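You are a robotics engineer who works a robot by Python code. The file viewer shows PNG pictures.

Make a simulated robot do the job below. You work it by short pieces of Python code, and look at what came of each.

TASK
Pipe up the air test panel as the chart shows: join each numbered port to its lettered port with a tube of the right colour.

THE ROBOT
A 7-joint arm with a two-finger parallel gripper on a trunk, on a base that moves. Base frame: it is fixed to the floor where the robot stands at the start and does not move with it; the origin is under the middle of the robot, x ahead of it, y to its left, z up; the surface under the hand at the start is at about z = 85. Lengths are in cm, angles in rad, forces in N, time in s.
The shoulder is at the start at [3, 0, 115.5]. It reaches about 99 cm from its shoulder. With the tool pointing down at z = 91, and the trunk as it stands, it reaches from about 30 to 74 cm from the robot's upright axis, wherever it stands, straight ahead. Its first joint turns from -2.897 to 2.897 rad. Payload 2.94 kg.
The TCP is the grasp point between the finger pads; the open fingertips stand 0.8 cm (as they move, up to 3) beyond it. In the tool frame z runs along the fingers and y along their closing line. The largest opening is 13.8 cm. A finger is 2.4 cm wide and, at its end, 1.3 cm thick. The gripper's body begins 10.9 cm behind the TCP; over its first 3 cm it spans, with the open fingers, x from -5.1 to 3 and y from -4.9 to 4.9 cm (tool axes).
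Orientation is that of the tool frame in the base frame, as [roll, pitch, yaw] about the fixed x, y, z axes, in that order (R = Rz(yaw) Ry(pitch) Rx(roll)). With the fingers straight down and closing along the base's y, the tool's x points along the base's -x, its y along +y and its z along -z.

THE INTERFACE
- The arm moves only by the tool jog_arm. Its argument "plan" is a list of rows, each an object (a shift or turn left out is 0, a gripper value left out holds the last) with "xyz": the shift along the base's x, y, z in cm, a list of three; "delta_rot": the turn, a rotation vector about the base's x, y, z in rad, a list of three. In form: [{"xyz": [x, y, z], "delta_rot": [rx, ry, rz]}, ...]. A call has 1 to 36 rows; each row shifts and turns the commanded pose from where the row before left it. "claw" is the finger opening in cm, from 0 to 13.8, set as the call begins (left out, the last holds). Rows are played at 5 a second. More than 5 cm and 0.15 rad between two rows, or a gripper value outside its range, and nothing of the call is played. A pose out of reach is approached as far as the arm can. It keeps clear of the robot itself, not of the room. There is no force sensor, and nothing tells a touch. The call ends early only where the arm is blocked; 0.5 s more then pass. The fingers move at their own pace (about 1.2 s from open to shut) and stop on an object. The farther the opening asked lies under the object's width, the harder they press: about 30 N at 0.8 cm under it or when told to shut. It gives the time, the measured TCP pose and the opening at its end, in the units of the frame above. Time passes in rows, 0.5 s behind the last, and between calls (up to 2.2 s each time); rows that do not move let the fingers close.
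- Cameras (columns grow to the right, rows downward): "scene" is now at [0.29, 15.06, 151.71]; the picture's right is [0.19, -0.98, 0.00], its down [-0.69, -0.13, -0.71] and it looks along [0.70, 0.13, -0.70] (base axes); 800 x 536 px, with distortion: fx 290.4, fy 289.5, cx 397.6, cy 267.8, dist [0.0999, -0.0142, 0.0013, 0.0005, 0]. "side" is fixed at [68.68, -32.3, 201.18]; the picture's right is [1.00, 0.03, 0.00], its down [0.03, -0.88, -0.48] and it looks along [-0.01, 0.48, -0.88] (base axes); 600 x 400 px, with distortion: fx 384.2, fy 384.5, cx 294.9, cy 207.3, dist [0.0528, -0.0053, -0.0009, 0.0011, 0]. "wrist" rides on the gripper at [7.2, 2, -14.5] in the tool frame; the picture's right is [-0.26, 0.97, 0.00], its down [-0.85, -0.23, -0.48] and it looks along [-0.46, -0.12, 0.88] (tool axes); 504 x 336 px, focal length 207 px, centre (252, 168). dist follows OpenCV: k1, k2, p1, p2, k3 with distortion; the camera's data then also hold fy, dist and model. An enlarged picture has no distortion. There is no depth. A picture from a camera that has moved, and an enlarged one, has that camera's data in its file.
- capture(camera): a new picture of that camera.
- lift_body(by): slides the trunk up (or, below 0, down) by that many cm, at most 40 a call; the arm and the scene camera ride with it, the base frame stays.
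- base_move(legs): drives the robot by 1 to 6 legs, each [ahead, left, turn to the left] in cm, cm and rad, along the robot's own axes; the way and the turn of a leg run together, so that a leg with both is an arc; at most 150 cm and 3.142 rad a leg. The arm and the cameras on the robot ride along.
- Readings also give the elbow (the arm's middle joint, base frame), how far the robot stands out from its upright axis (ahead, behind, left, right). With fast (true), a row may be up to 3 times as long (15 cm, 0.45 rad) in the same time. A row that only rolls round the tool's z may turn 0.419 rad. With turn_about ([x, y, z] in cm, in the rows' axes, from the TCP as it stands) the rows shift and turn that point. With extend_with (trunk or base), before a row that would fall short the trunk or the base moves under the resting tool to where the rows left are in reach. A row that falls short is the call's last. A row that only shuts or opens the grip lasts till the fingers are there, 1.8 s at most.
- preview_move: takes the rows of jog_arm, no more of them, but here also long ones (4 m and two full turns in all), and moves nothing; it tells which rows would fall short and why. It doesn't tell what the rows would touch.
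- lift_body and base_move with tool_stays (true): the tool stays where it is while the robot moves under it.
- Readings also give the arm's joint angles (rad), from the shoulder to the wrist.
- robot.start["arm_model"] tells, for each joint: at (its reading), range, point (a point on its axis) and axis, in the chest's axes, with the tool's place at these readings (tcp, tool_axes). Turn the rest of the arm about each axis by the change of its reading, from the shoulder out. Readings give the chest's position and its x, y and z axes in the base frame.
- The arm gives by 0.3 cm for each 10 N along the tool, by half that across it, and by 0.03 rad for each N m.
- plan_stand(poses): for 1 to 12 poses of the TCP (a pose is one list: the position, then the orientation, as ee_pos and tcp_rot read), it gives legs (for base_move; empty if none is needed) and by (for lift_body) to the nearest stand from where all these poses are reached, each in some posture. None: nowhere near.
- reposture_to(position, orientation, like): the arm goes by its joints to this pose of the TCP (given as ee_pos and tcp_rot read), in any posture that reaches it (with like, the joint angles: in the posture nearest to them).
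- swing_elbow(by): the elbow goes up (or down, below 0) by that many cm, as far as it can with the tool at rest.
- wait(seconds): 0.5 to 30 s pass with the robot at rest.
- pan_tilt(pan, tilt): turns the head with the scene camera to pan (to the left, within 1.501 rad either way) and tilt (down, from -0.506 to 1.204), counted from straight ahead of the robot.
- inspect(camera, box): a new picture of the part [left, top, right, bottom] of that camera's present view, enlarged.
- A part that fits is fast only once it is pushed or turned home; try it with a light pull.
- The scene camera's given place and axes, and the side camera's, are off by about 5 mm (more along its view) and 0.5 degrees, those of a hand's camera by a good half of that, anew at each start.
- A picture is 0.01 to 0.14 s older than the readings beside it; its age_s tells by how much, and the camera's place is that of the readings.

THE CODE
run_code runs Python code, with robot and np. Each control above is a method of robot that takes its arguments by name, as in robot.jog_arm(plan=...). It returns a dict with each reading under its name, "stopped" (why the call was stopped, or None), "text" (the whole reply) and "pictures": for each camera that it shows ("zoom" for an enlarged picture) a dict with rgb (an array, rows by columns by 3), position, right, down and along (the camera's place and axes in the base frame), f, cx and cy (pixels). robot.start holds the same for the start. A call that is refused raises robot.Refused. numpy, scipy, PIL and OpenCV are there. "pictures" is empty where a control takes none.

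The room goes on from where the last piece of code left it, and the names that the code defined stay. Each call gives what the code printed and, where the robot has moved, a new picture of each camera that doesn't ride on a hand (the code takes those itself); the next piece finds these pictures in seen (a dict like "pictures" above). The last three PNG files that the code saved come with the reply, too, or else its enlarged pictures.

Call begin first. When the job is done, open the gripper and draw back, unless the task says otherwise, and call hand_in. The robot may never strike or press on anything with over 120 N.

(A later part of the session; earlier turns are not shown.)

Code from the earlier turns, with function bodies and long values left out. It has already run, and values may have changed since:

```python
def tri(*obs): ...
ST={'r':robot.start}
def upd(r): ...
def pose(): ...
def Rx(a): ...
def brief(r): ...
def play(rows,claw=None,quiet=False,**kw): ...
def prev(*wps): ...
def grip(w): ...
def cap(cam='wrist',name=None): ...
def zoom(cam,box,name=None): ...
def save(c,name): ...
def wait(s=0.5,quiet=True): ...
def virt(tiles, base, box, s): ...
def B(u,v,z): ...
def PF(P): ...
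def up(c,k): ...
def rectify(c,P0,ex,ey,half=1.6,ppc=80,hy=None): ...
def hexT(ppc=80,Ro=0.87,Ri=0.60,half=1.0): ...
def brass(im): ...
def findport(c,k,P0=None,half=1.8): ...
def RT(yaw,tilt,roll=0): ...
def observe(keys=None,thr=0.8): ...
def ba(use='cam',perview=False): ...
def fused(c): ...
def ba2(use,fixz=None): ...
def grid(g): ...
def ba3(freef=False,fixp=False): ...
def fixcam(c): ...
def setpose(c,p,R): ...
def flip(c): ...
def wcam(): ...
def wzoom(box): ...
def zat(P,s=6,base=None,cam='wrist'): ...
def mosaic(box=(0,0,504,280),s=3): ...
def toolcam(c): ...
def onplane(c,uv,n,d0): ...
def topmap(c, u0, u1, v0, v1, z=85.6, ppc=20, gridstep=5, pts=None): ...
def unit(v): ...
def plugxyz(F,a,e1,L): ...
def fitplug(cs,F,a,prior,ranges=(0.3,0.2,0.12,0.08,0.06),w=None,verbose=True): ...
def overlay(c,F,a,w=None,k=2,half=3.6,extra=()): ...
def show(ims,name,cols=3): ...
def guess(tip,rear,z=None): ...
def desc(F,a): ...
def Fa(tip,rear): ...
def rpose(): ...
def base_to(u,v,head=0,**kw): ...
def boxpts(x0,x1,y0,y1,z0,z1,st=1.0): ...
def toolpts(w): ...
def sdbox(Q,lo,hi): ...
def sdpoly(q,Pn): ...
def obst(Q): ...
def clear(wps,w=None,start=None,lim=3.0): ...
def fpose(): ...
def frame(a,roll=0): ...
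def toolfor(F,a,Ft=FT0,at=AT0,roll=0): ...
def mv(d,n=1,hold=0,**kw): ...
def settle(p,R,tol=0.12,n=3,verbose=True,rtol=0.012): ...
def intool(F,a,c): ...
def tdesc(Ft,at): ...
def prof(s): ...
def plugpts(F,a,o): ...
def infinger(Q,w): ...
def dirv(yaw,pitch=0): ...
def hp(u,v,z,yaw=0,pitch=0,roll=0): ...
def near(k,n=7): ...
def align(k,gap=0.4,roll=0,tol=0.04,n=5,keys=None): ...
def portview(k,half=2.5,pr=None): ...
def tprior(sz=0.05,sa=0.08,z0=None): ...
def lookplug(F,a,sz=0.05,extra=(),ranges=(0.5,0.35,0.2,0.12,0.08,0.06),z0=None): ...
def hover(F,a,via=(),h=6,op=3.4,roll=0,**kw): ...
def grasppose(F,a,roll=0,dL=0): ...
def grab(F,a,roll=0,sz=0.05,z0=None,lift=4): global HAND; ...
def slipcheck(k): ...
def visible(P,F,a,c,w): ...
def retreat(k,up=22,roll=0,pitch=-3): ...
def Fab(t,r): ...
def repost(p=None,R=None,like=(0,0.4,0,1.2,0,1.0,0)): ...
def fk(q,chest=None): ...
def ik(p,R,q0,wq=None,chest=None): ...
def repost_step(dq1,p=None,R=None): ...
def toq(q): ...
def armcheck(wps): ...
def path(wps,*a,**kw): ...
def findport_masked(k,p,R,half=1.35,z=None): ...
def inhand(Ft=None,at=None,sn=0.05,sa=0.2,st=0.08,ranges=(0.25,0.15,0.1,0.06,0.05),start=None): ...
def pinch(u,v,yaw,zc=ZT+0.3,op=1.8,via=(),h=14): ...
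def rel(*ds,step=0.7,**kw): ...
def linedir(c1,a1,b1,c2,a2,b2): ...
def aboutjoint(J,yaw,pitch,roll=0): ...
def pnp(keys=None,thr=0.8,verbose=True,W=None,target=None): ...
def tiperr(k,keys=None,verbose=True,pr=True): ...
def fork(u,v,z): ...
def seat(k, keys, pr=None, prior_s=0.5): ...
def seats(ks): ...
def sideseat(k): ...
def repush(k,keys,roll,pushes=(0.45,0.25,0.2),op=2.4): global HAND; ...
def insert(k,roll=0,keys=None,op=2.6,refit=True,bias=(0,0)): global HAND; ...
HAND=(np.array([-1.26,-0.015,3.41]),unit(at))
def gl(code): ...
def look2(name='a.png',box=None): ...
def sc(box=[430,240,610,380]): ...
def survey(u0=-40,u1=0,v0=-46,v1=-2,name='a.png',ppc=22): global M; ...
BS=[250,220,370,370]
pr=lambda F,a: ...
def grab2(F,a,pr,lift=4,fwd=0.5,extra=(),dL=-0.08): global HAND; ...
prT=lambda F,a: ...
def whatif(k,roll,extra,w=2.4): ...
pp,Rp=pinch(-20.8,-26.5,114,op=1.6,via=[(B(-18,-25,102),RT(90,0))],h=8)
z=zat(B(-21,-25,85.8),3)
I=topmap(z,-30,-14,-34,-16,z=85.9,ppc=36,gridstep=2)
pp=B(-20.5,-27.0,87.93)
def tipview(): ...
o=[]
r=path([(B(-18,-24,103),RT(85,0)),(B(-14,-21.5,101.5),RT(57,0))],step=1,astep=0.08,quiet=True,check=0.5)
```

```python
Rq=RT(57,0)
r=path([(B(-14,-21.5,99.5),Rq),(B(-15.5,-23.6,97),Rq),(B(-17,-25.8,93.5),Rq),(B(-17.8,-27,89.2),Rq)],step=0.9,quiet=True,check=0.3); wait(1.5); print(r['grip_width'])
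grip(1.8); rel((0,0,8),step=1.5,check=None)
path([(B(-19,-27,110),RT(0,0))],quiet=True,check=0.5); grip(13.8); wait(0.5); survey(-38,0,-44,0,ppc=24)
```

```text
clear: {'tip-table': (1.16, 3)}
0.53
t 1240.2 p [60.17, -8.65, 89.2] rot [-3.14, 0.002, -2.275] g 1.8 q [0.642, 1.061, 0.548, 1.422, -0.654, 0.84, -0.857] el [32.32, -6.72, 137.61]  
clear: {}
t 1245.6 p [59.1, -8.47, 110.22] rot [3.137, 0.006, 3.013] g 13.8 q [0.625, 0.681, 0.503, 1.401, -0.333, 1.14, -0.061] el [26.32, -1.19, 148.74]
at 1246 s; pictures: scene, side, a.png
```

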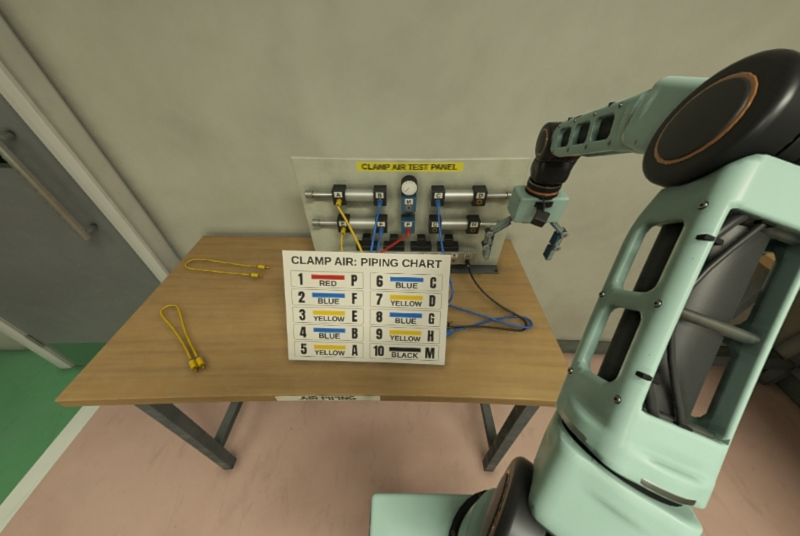

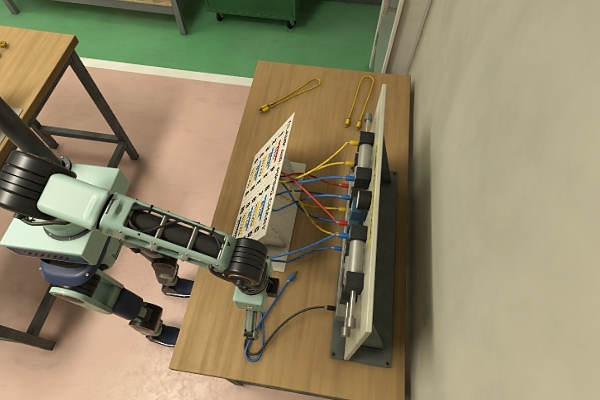

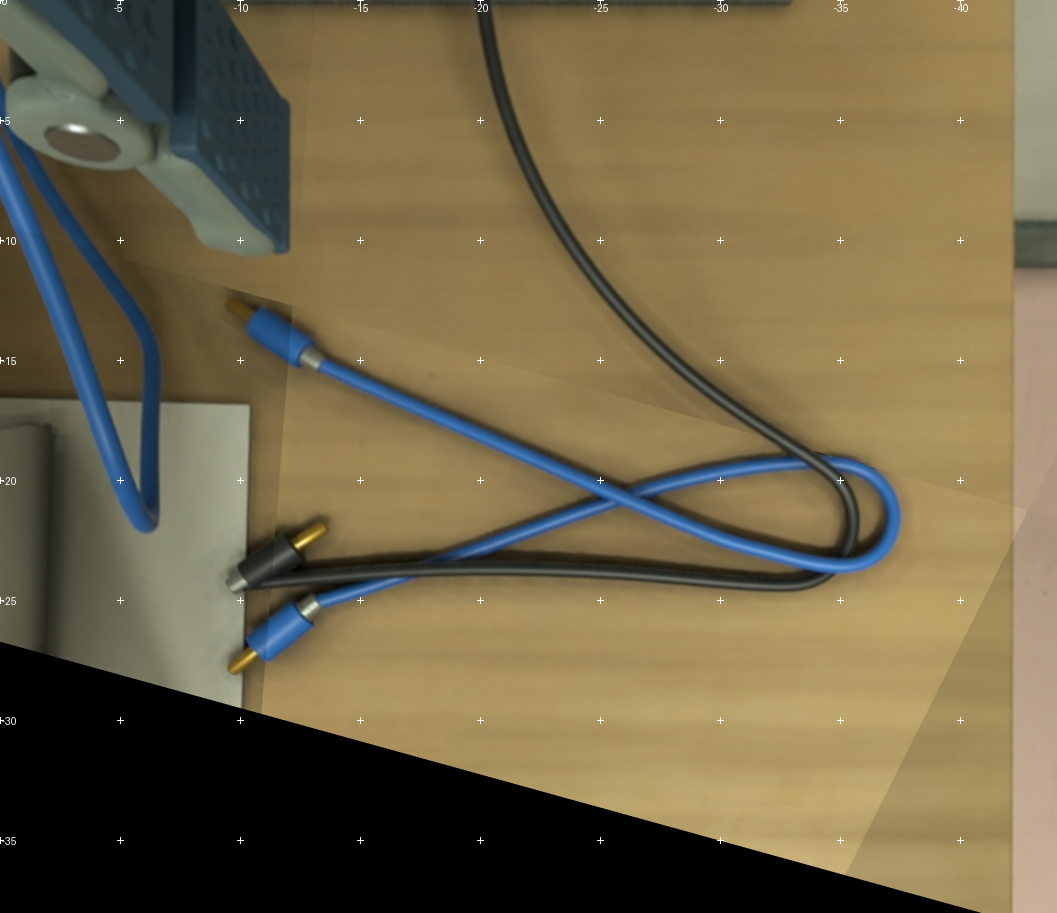

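```python
F,a=Fa((-12.6,-9.5),(-15.2,-13.3))
F,a,z=hover(F,a,via=[(B(-16,-22,108),RT(40,10))],op=3.0)
grab(F,a,lift=3)
```

```text
clear: {'fing-chart': (1.45, 2), 'body-chart': (1.14, 2), 'fing2-chart': (1.54, 2), 'tip-chart': (1.99, 2)}
fit n 79 med err 0.007 out 1 sd [0.022 0.02  0.04  0.003 0.007]
   F [-13.57 -10.92  85.76] yaw 56.2 pitch 1.0
fit n 77 med err 0.008 out 0 sd [0.028 0.026 0.039 0.003 0.006]
   F [-13.48 -10.82  85.76] yaw 56.4 pitch 0.7
fit n 77 med err 0.008 out 0 sd [0.032 0.029 0.038 0.003 0.006]
   F [-13.56 -10.87  85.72] yaw 56.3 pitch 0.4
   before closing Ft [-1.19  0.02  3.27] tilt 20.9 yaw -0.0
   grip 1.41
fit n 50 med err 0.009 out 2 sd [0.028 0.011 0.053 0.007 0.007]
Ft [-1.24  0.04  3.31] tilt 20.6 yaw 0.8 tip [-2.55  0.06  3.81]
at 1256 s; pictures: scene, side, a.png
```

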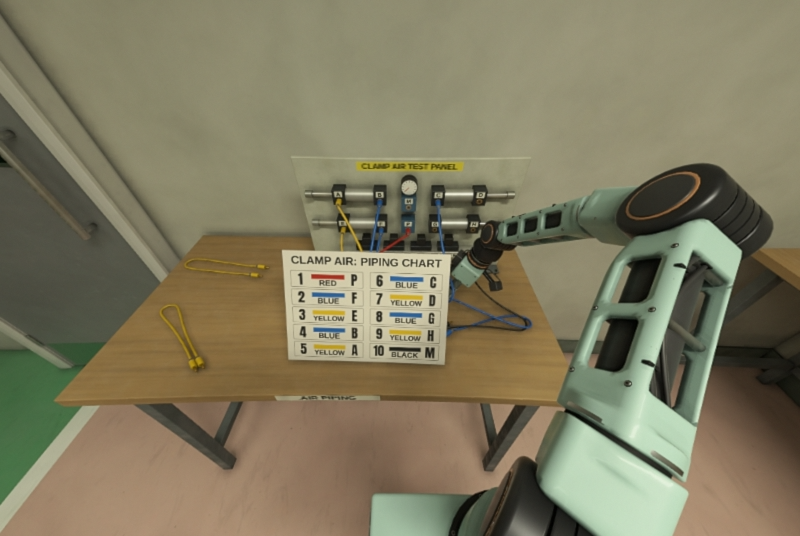

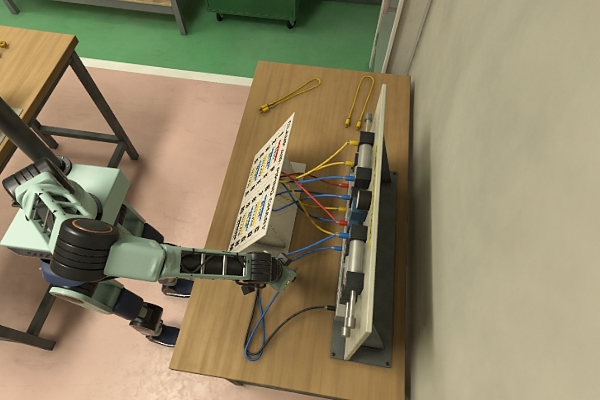

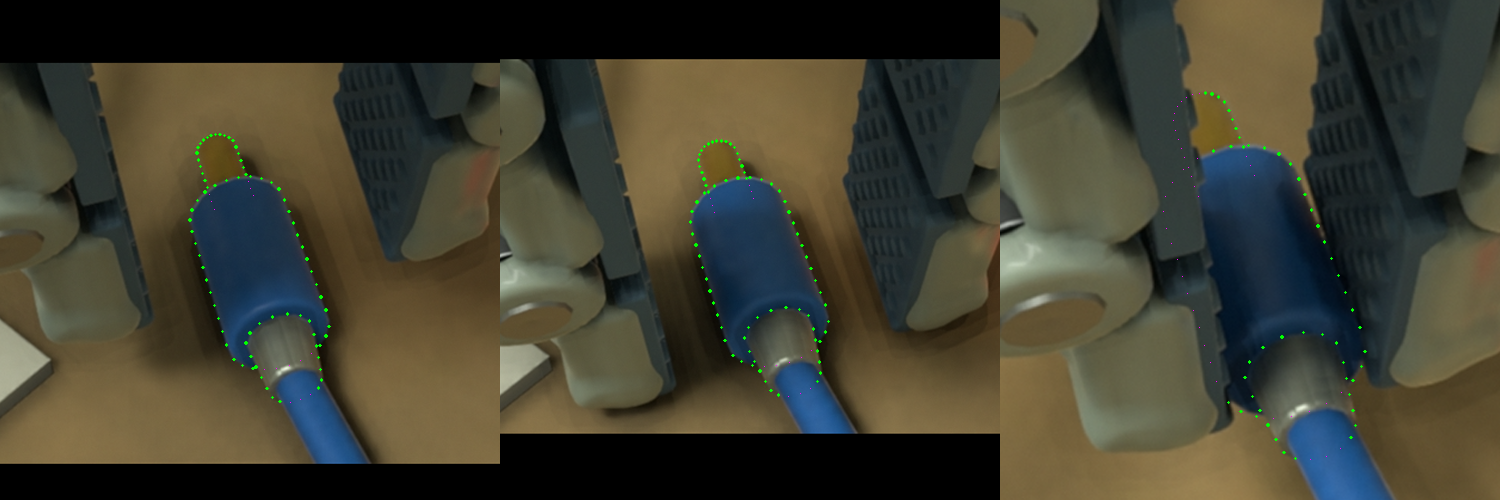

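```python
o=[]
path([hp(-13,-15,97,60,10),hp(-14,-20,108,62,18)],step=1.5,quiet=True,check=0.5); o.append(sc([400,170,640,380]))
path([hp(-15,-24,120,60,22)],step=1.2,quiet=True,check=0.5); o.append(sc([400,150,660,380]))
path([hp(-15,-26,129,55,24)],step=1.0,quiet=True,check=0.5); o.append(sc([400,120,680,380]))
path([hp(-14,-27,137,45,24)],step=1.0,quiet=True,check=0.5); o.append(sc([380,80,700,380])); show(o,'a.png',2); print(ST['r']['joint angles'])
```

```text
clear: {'fing-chart': (1.8, 0)}
clear: {}
clear: {}
clear: {}
[1.264, 0.728, 1.281, 1.079, -0.054, 1.325, -1.002]
at 1267 s; pictures: scene, side, a.png
```

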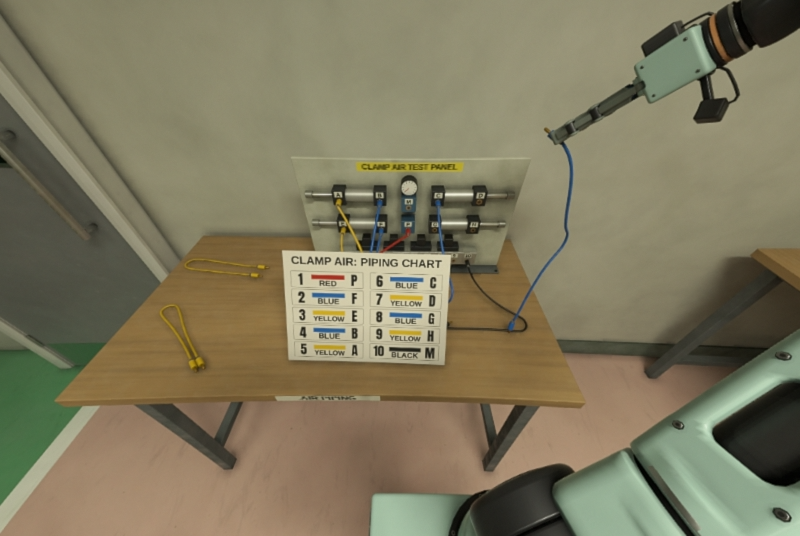

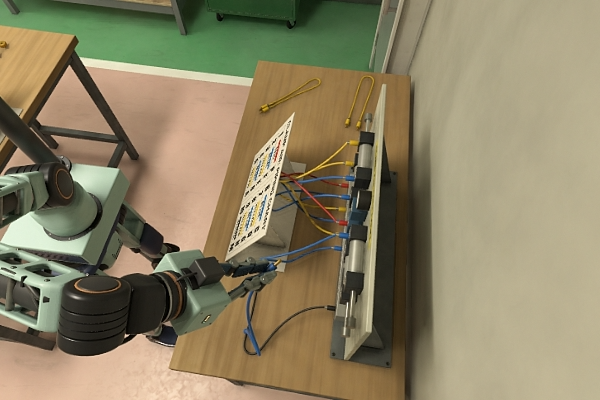

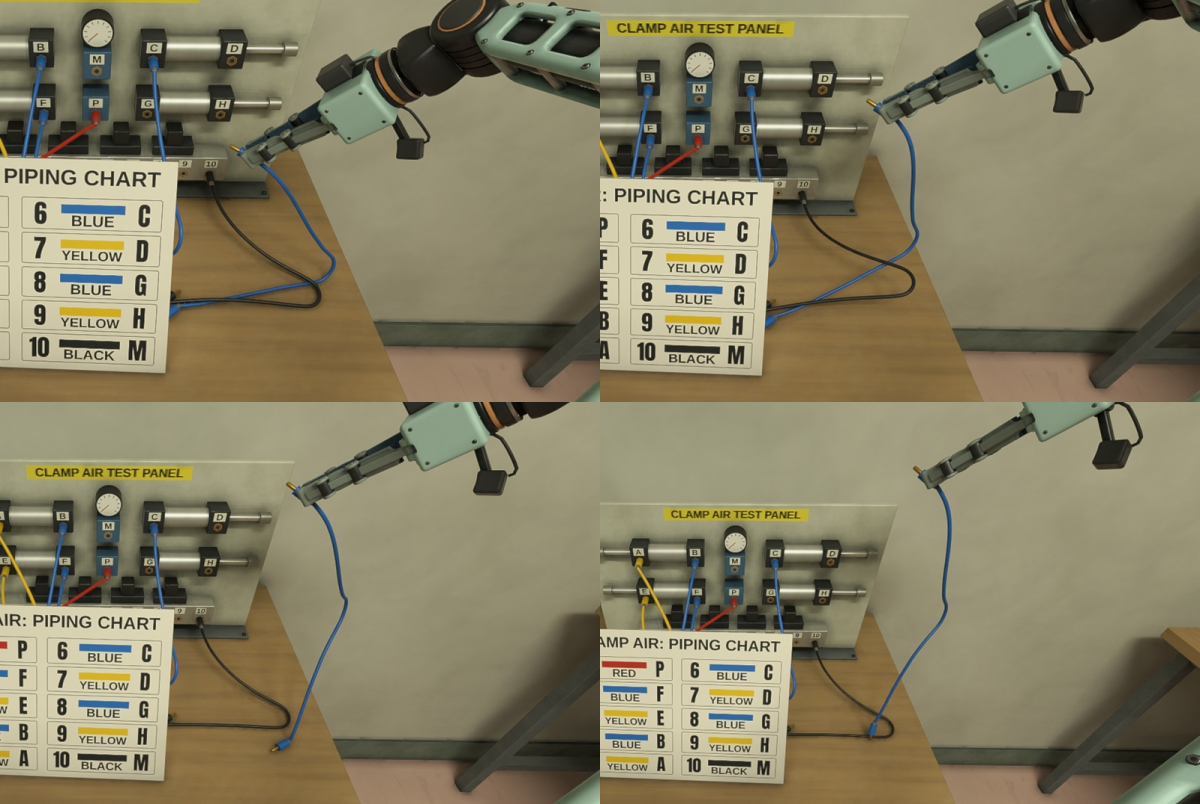

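```python
path([hp(-9,-24,143,20,26)],step=2,quiet=True,check=0.5); print(ST['r']['joint angles'])
r=upd(robot.swing_elbow(by=10)); brief(r)
for u,zz,pt in [(-6,166,42),(-5,166,48),(-8,166,40),(-4,164,45),(-6,163,36)]:
    w=hp(u,-20,zz,0,pt); q,e=ik(*w,np.array(ST['r']['joint angles'])); print(u,zz,pt,armcheck([w])[0].round(2),q.round(2),round(e,4))
```

```text
clear: {}
[1.215, 0.471, 1.197, 1.21, -0.056, 1.007, -0.532]
t 1271.9 p [66.29, -7.4, 144.13] rot [3.134, 0.815, -2.935] g 1.41 q [1.011, 0.349, 0.791, 1.206, 0.257, 1.025, -0.716] el [15.18, 2.09, 155.8]  
-6 166 42 0.32 [ 0.62  0.37  0.79  0.63 -0.28  1.12 -0.03] 0.0
-5 166 48 0.22 [ 0.75  0.27  0.79  0.88 -0.13  0.86 -0.06] 0.0
-8 166 40 0.29 [ 0.65  0.34  0.79  0.64 -0.25  1.18 -0.04] 0.0
-4 164 45 0.26 [ 0.7   0.32  0.79  0.84 -0.21  0.92 -0.04] 0.0
-6 163 36 0.39 [ 0.54  0.44  0.79  0.53 -0.37  1.27 -0.02] 0.0
at 1272 s; pictures: scene, side
```

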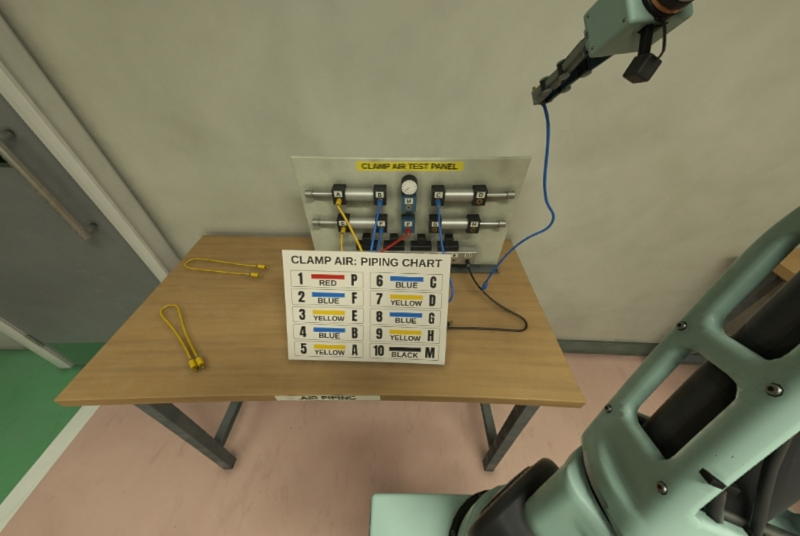

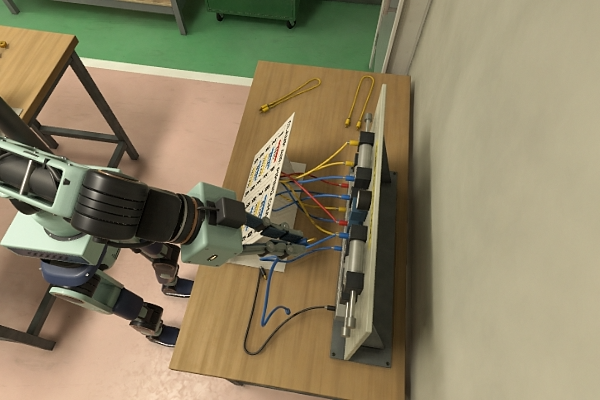

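```python
path([hp(-5,-22,152,5,31),hp(-6,-20,167,0,42)],step=2,quiet=True,check=0.5); wait(2); print(ST['r']['joint angles'])
Cs=zoom('scene',[400,100,620,280]); S=zoom('side',[220,170,370,320]); save(Cs,'a.png'); save(S,'b.png')
```

```text
clear: {}
[0.476, 0.391, 0.569, 0.513, -0.173, 1.183, -0.075]
at 1280 s; pictures: scene, side, a.png, b.png
```

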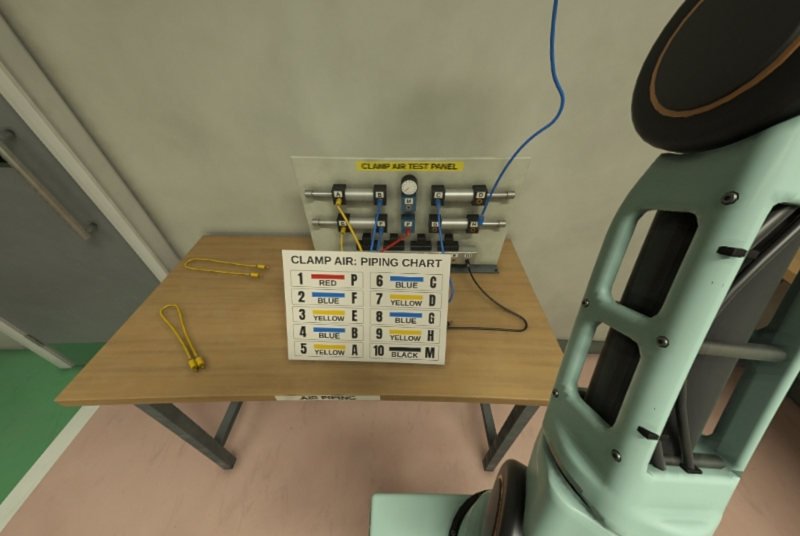

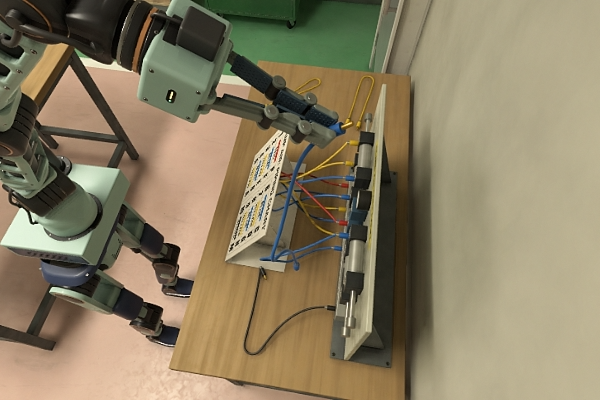

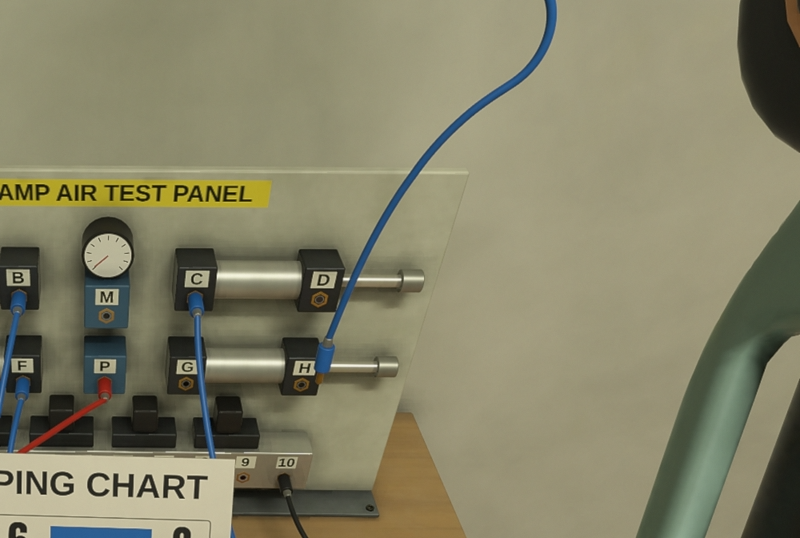

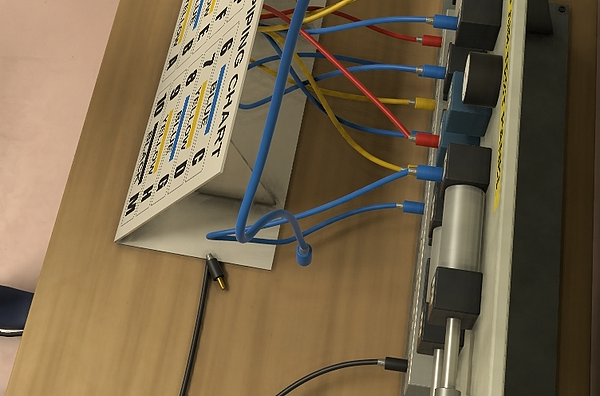

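```python
P,er=tri((Cs,(319,383)),(S,(303,266))); print(PF(P),er)
if P[2]>112.5:
    base_to(-74,52); wait(1); p,R=pose(); print(PF(p+R@HAND[0]))
    zoom('scene',[250,40,700,380],'a.png')
```

```text
[-10.97  -18.457 112.747] [0.0, 0.0]
t 1285.6 p [79.67, 57.85, 167.43] rot [3.124, 1.092, 2.981] g 1.41 q [0.478, 0.391, 0.569, 0.517, -0.173, 1.183, -0.075] el [32.15, 67.87, 154.79]  
base at [-73.541  51.347] 0.16858167316358497
[ -3.254  41.384 167.11 ]
at 1287 s; pictures: scene, side, a.png
```

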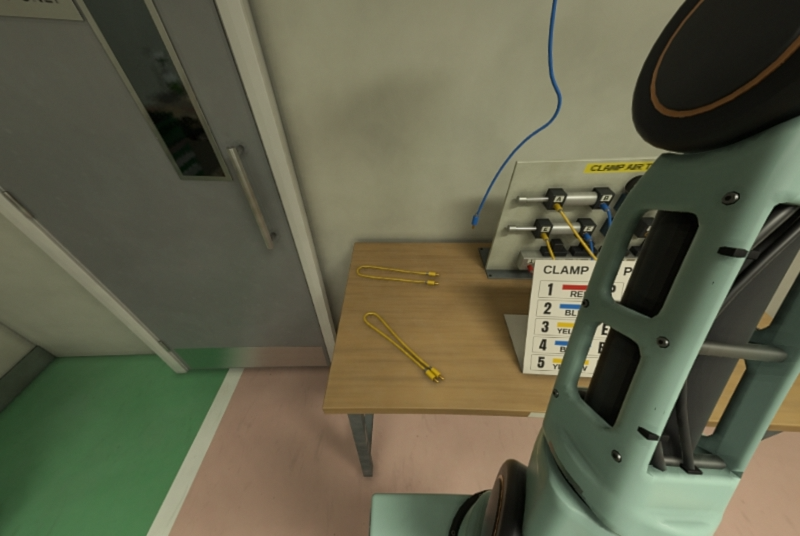

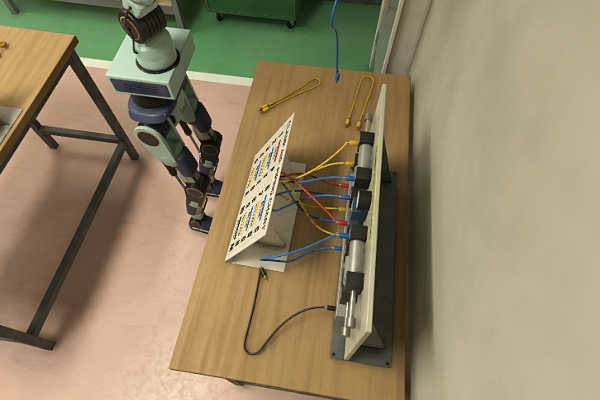

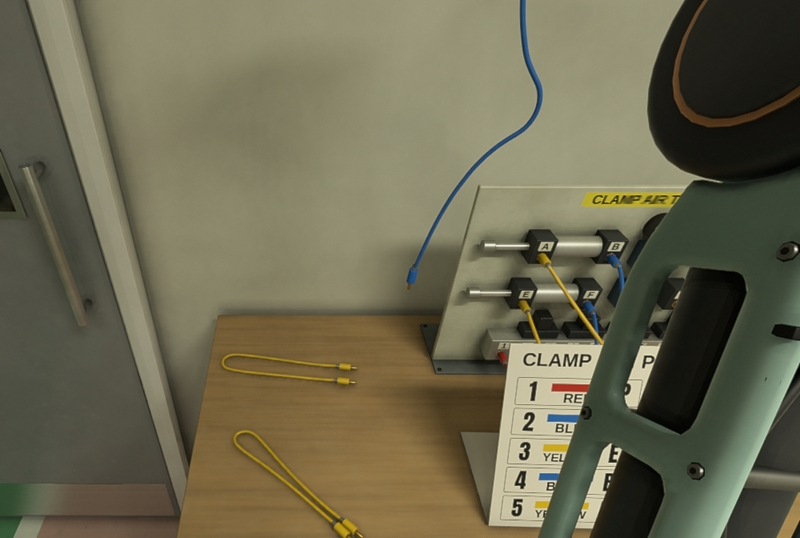

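```python
path([hp(-5,52,153,-8,32),hp(-7,60,140,-15,24)],step=2,quiet=True,check=0.5); wait(1.5); o=[sc([300,150,560,400])]
path([hp(-7.5,59.5,138.3,-15,22),hp(-11,54,135,-15,20),hp(-16,48,129,-12,15),hp(-20,44,120,-5,8),hp(-20,42.5,110,0,4)],step=1.6,quiet=True,check=0.8); o.append(zoom('side',[230,50,380,170])['rgb'])
path([hp(-16,42,100,3,2),hp(-10,41.5,92,5,0),hp(-7,41,87.5,5,0)],step=1.5,quiet=True,check=0.8); o.append(zoom('side',[230,50,380,170])['rgb']); o.append(flip(wcam())['rgb']); show(o,'a.png',2)
```

```text
arm: min q2 0.14 forearm-chart 9.0
clear: {}
arm: min q2 -0.05 forearm-chart 9.0
Traceback (most recent call last):
  File "code180", line 2, in <module>
    path([hp(-7.5,59.5,138.3,-15,22),hp(-11,54,135,-15,20),hp(-16,48,129,-12,15),hp(-20,44,120,-5,8),hp(-20,42.5,110,0,4)],step=1.6,quiet=True,check=0.8); o.append(zoom('side',[230,50,380,170])['rgb'])
    ~~~~^^^^^^^^^^^^^^^^^^^^^^^^^^^^^^^^^^^^^^^^^^^^^^^^^^^^^^^^^^^^^^^^^^^^^^^^^^^^^^^^^^^^^^^^^^^^^^^^^^^^^^^^^^^^^^^^^^^^^^^^^^^^^^^^^^^^^^^^^^^^^^^^^
  File "code63", line 15, in path
    if q2<kw.pop('q2min',0.12) or dm<0.3: raise RuntimeError('arm check')
                                          ^^^^^^^^^^^^^^^^^^^^^^^^^^^^^^^
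RuntimeError: arm check
at 1295 s; pictures: scene, side, 4162_zoom.png
```

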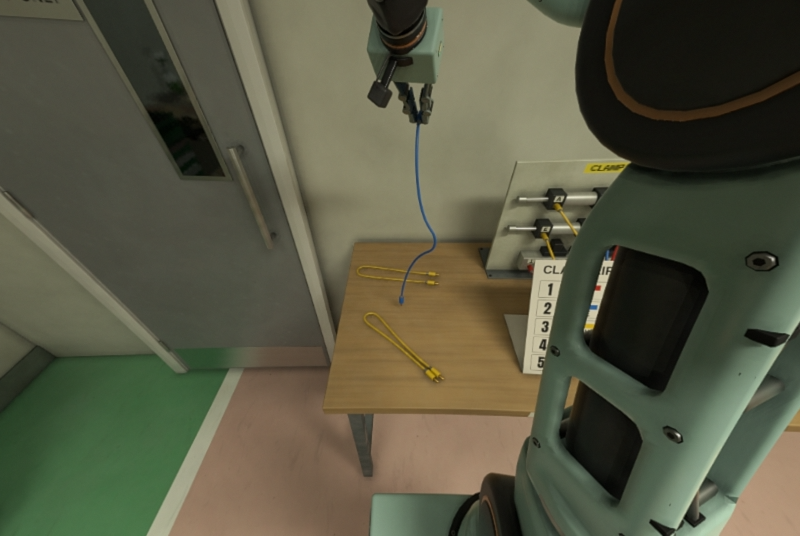

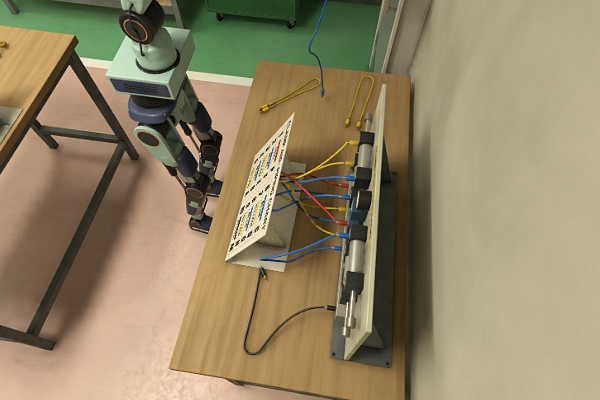

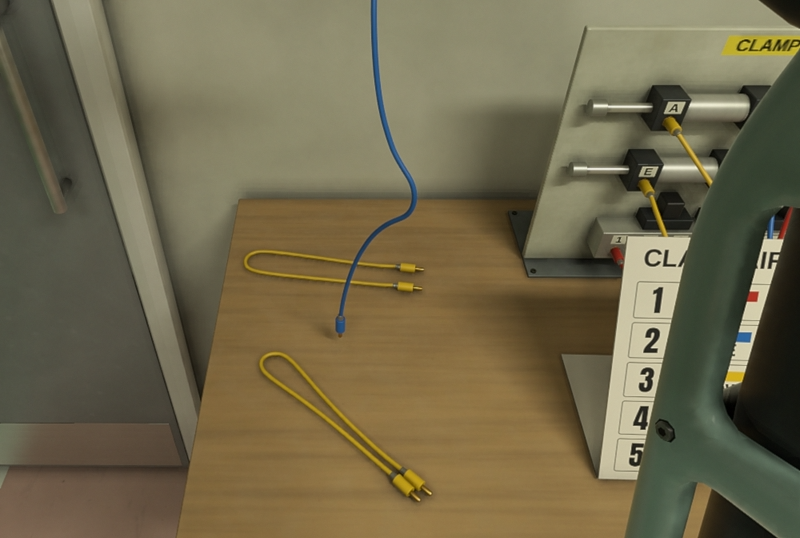

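```python
base_to(-82,56,tool_stays=True)
o=[]
path([hp(-7.5,59.5,138.3,-15,22),hp(-11,54,135,-15,20),hp(-16,48,129,-12,15),hp(-20,44,120,-5,8),hp(-20,42.5,110,0,4)],step=1.6,quiet=True,check=0.8); o.append(zoom('side',[230,50,380,170])['rgb'])
path([hp(-16,42,100,3,2),hp(-11,41.5,92,5,0),hp(-8,41,87.5,5,0)],step=1.5,quiet=True,check=0.8); o.append(zoom('side',[230,50,380,170])['rgb']); o.append(flip(wcam())['rgb']); show(o,'a.png',2)
```

```text
t 1298.0 p [78.89, 77.08, 141.45] rot [3.133, 0.778, 2.739] g 1.41 q [0.136, 0.422, 0.515, 1.103, -0.679, 1.031, 0.712] el [27.11, 78.34, 154.08]  
base at [-81.611  55.901] 0.0761954693539808
arm: min q2 0.17 forearm-chart 9.0
clear: {}
clear: {'tip-table': (1.9, 2), 'wrist-chart': (1.93, 2)}
at 1309 s; pictures: scene, side, a.png
```

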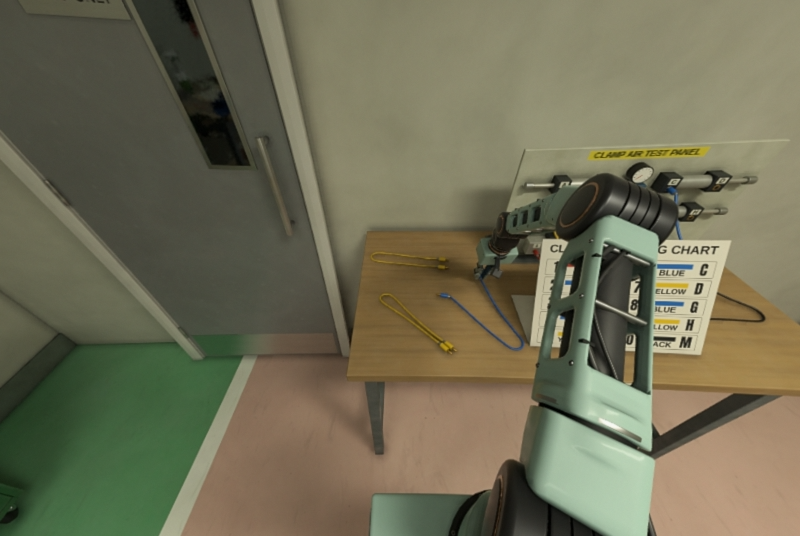

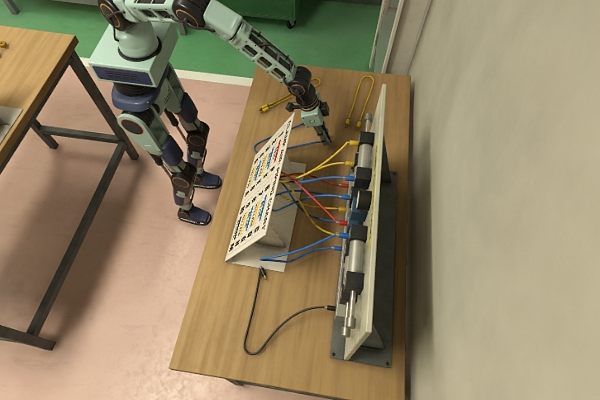

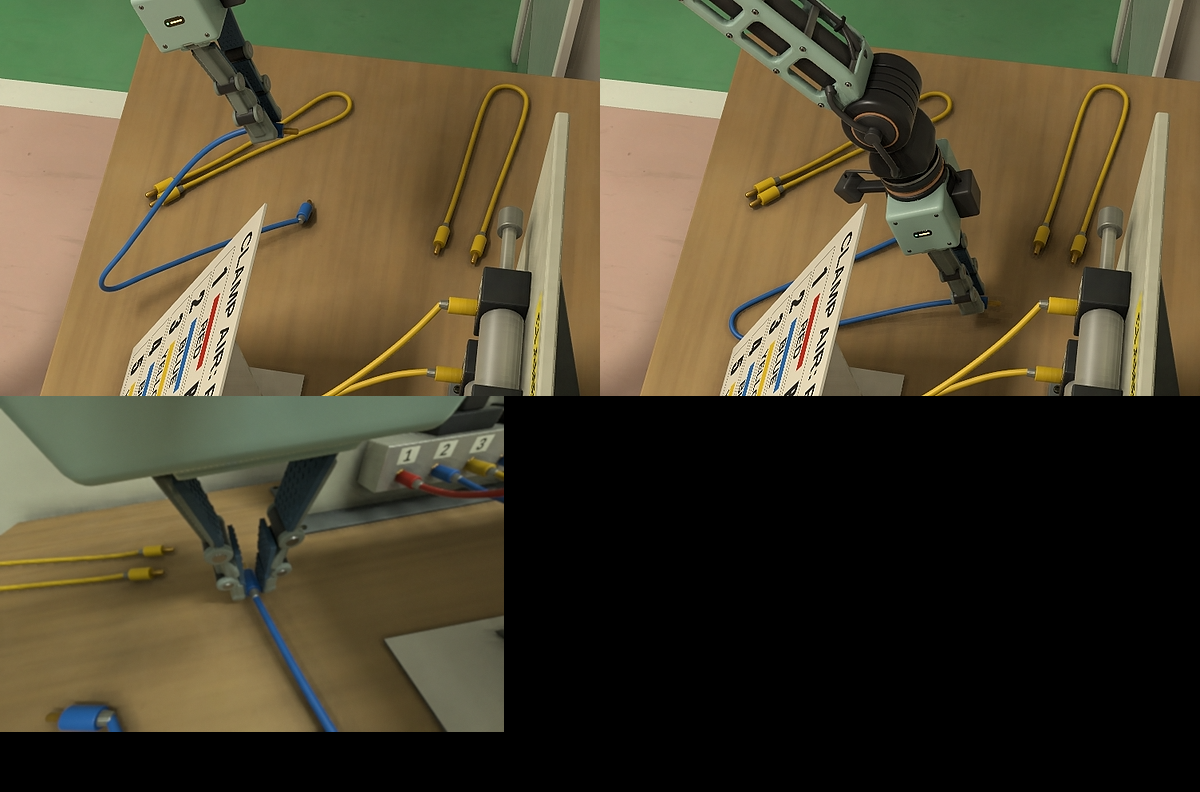

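```python
path([hp(-8,41.5,85.9,5,0)],step=0.6,quiet=True,check=None); wait(0.5); grip(3.0); rel((0,1,8),step=1.5,check=None)
path([(B(-14,52,110),RT(-30,8))],quiet=True,check=0.5)
base_to(-69,48)
path([(B(-8,55,104),RT(-70,8))],quiet=True,check=0.5); wait(0.5)
M=mosaic((0,0,504,336),2); topmap(M,-14,8,42,70,z=85.7,ppc=30).save('a.png'); print(ST['r']['joint angles'])
```

```text
t 1311.3 p [76.12, 58.11, 88.46] rot [3.141, 0.357, 3.094] g 2.97 q [0.461, 1.127, 0.353, 1.255, -0.375, 0.478, -0.124] el [38.79, 63.26, 135.06]  
clear: {}
t 1316.3 p [84.88, 59.68, 109.99] rot [3.139, 0.144, 2.483] g 2.97 q [0.148, 0.775, 0.209, 1.173, -0.244, 1.091, 0.625] el [47.73, 64.54, 146.19]  
base at [-69.466  48.052] -0.2585254282436473
clear: {}
[-0.18, 0.738, 0.016, 1.403, -0.183, 0.984, 1.508]
at 1319 s; pictures: scene, side, a.png
```

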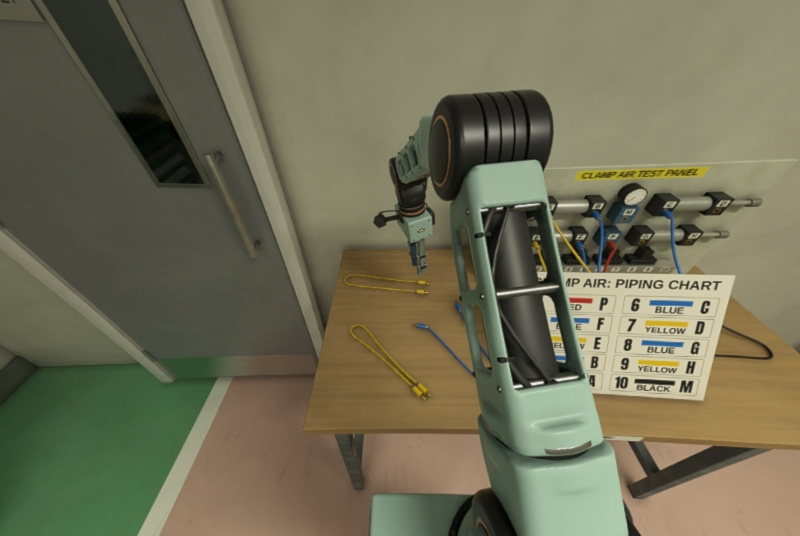

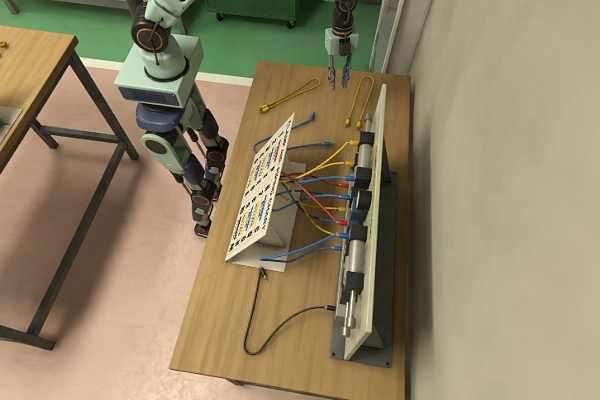

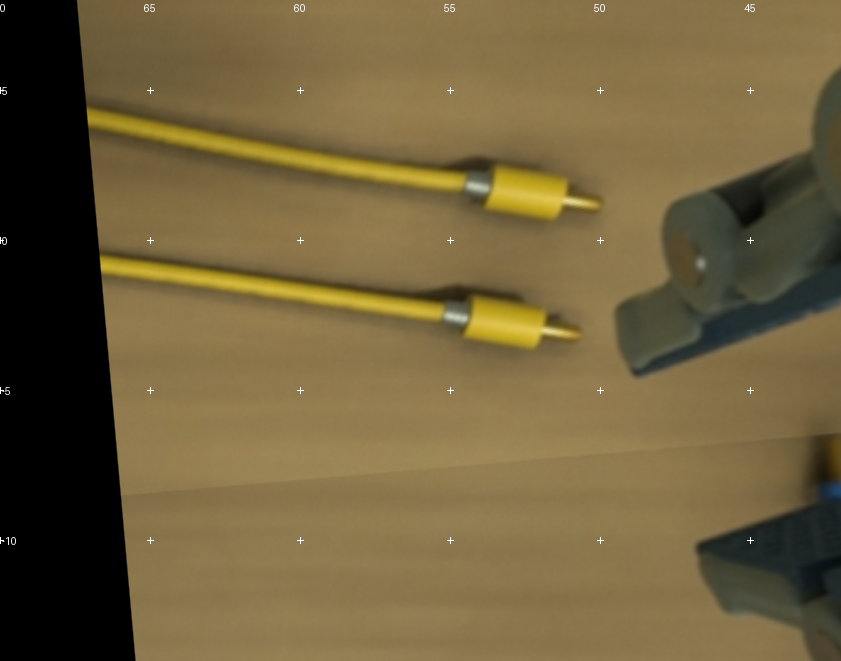

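```python
F,a=Fa((1.2,49.9),(1.85,54.5))
F,a,z=hover(F,a,op=3.0)
_grab=grab
def grab(F,a,lift=4,dL=-0.08):
    grab2(F,a,tprior(0.05),lift=lift,fwd=0,dL=dL)
grab(F,a,lift=3)
```

```text
clear: {}
fit n 79 med err 0.007 out 2 sd [0.012 0.028 0.041 0.003 0.007]
   F [ 1.5  51.32 85.75] yaw -99.4 pitch 0.7
Traceback (most recent call last):
  File "code183", line 5, in grab
    grab2(F,a,tprior(0.05),lift=lift,fwd=0,dL=dL)
    ~~~~~^^^^^^^^^^^^^^^^^^^^^^^^^^^^^^^^^^^^^^^^
  File "code163", line 4, in grab2
    path([(p+[0,0,4]+fwd*ah,R),(p+[0,0,1.8]+fwd*ah,R)],step=1.5,quiet=True,check=None); settle(p+[0,0,1.8]+fwd*ah,R,verbose=False)
    ~~~~^^^^^^^^^^^^^^^^^^^^^^^^^^^^^^^^^^^^^^^^^^^^^^^^^^^^^^^^^^^^^^^^^^^^^^^^^^^^^^
  File "code63", line 17, in path
    return _path(wps,*a,**kw)
  File "code38", line 8, in path
    if 'every row is in reach' not in t: raise RuntimeError(t)
                                         ^^^^^^^^^^^^^^^^^^^^^
RuntimeError: would fall short: row 1 (row 1: the arm is stretched; short by 1.0 cm and 0.017 rad; no clear posture reaches the last pose from here; it does with the base 10.0 cm ahead and 0.0 to the left; it does with the tool turned by [0.122, -0.227, 0.07] rad about the base axes; with extend_with the robot looks for a place from which the rows are in reach)
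at 1322 s; pictures: scene, side, 4194_zoom.png
```

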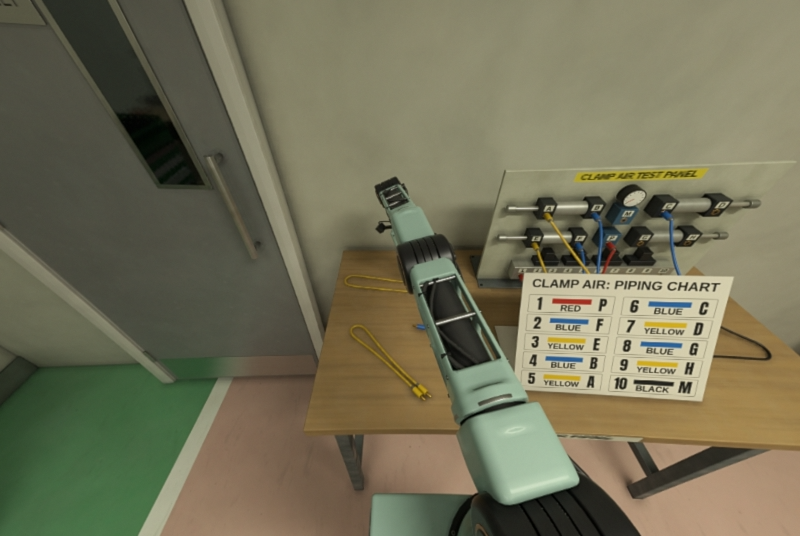

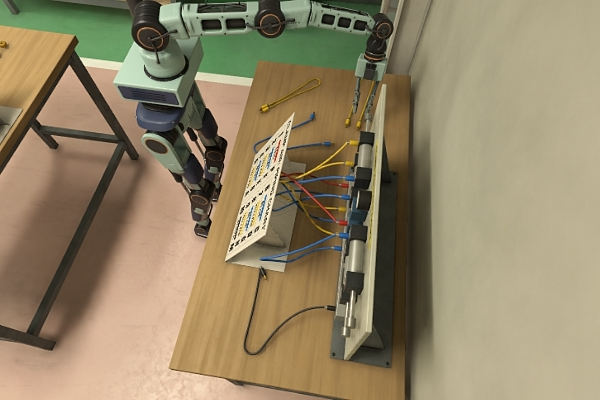

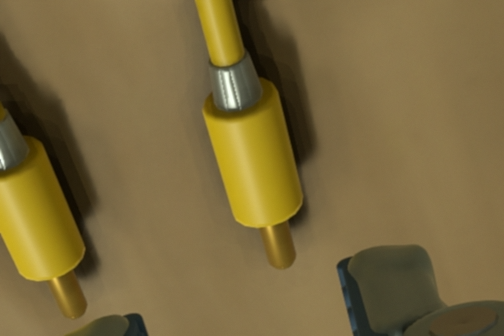

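```python
S=zoom('side',[100,20,300,240],'b.png')
base_to(-65.5,60,tool_stays=True)
F,a,z=lookplug(F,a); p,R=grasppose(F,a); print(ik(p,R,np.array(ST['r']['joint angles'])))
grab(F,a,lift=3)
```

```text
t 1325.1 p [89.26, 69.41, 94.21] rot [-3.141, 0.348, 1.311] g 2.97 q [-0.141, 1.14, -0.19, 0.995, -0.188, 1.091, 1.855] el [60.44, 82.93, 135.21]  
base at [-65.734  60.   ] -0.0737559700194037
fit n 79 med err 0.007 out 3 sd [0.012 0.029 0.041 0.003 0.007]
   F [ 1.52 51.3  85.76] yaw -99.5 pitch 0.9
(array([-0.132,  1.278, -0.19 ,  0.894, -0.197,  1.069,  1.906]), np.float64(2.03588799977954e-06))
fit n 77 med err 0.008 out 0 sd [0.016 0.036 0.04  0.003 0.006]
F [ 1.54 51.34 85.73] yaw -99.4 pitch 0.5
fit n 77 med err 0.008 out 0 sd [0.017 0.037 0.038 0.003 0.006]
F [ 1.54 51.4  85.72] yaw -99.3 pitch 0.4
   before closing Ft [-1.28  0.    3.31] tilt 20.0 yaw 0.1
   grip 1.41
fit n 51 med err 0.007 out 0 sd [0.027 0.01  0.052 0.006 0.006]
Ft [-1.31  0.01  3.34] tilt 19.7 yaw 0.1 tip [-2.63  0.01  3.81]
at 1332 s; pictures: scene, side, b.png, a.png
```

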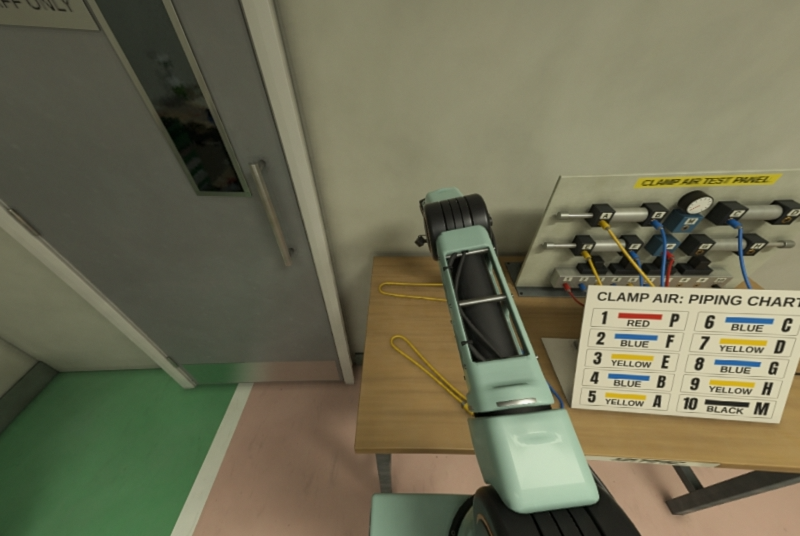

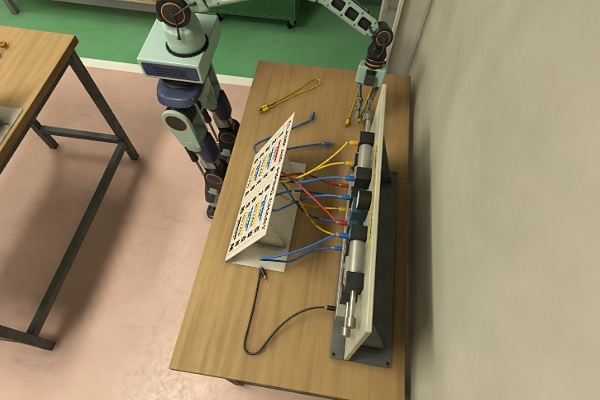

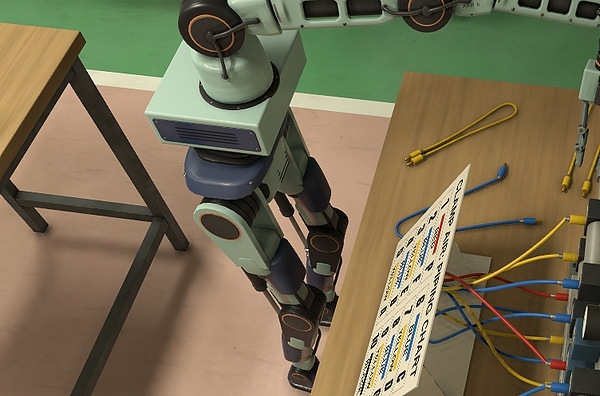

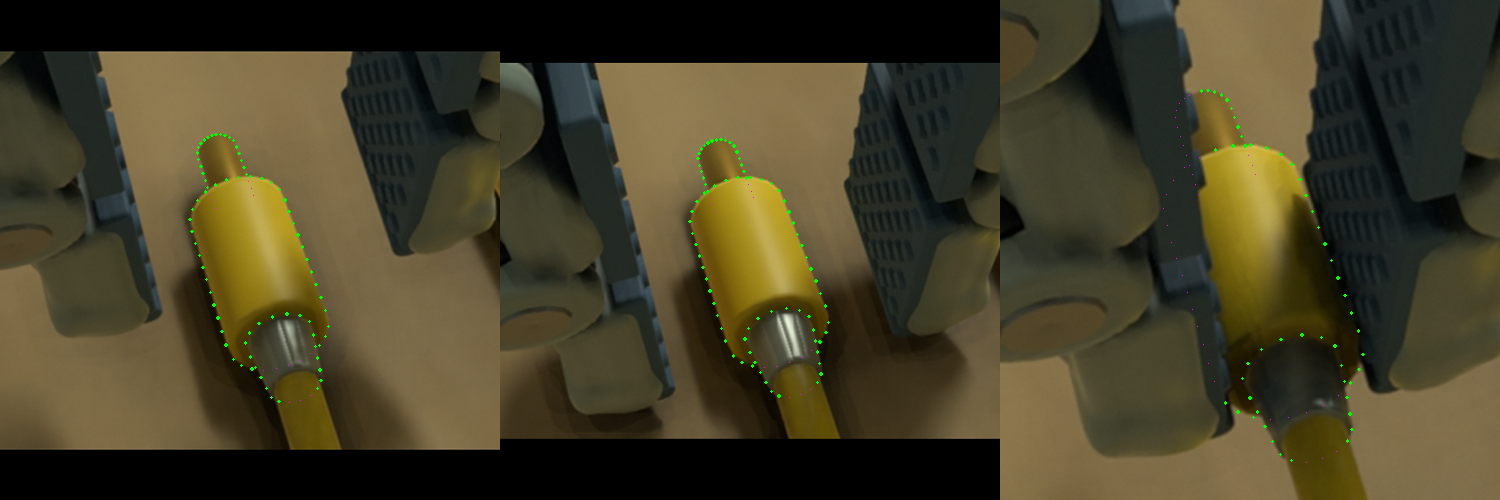

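```python
path([hp(0.5,53,98,-99,14),hp(-1,54,112,-88,25),hp(-1,55,128,-65,30),hp(0,55,143,-35,32)],step=1.6,quiet=True,check=0.8); print(ST['r']['joint angles'])
base_to(-76,60,tool_stays=True)
path([hp(-3,52,154,-12,36),hp(-6,50,167.5,0,42)],step=2,quiet=True,check=0.8); wait(2); print(ST['r']['joint angles'])
Cs=zoom('scene',[350,30,650,300]); S=zoom('side',[280,0,400,130]); save(Cs,'a.png'); save(S,'b.png')
```

```text
arm: min q2 0.14 forearm-chart 9.0
clear: {}
[-0.531, 0.141, -0.367, 1.463, -0.681, 0.958, 1.026]
t 1341.8 p [85.45, 72.83, 143.97] rot [3.13, 0.902, 2.395] g 1.41 q [-0.37, 0.468, -0.337, 1.023, -0.482, 1.0, 0.857] el [35.02, 87.71, 153.8]  
base at [-75.804  59.954] -0.0737559700194037
arm: min q2 0.23 forearm-chart 9.0
clear: {}
[0.218, 0.358, -0.072, 0.522, 0.286, 1.206, -0.216]
at 1348 s; pictures: scene, side, a.png, b.png
```

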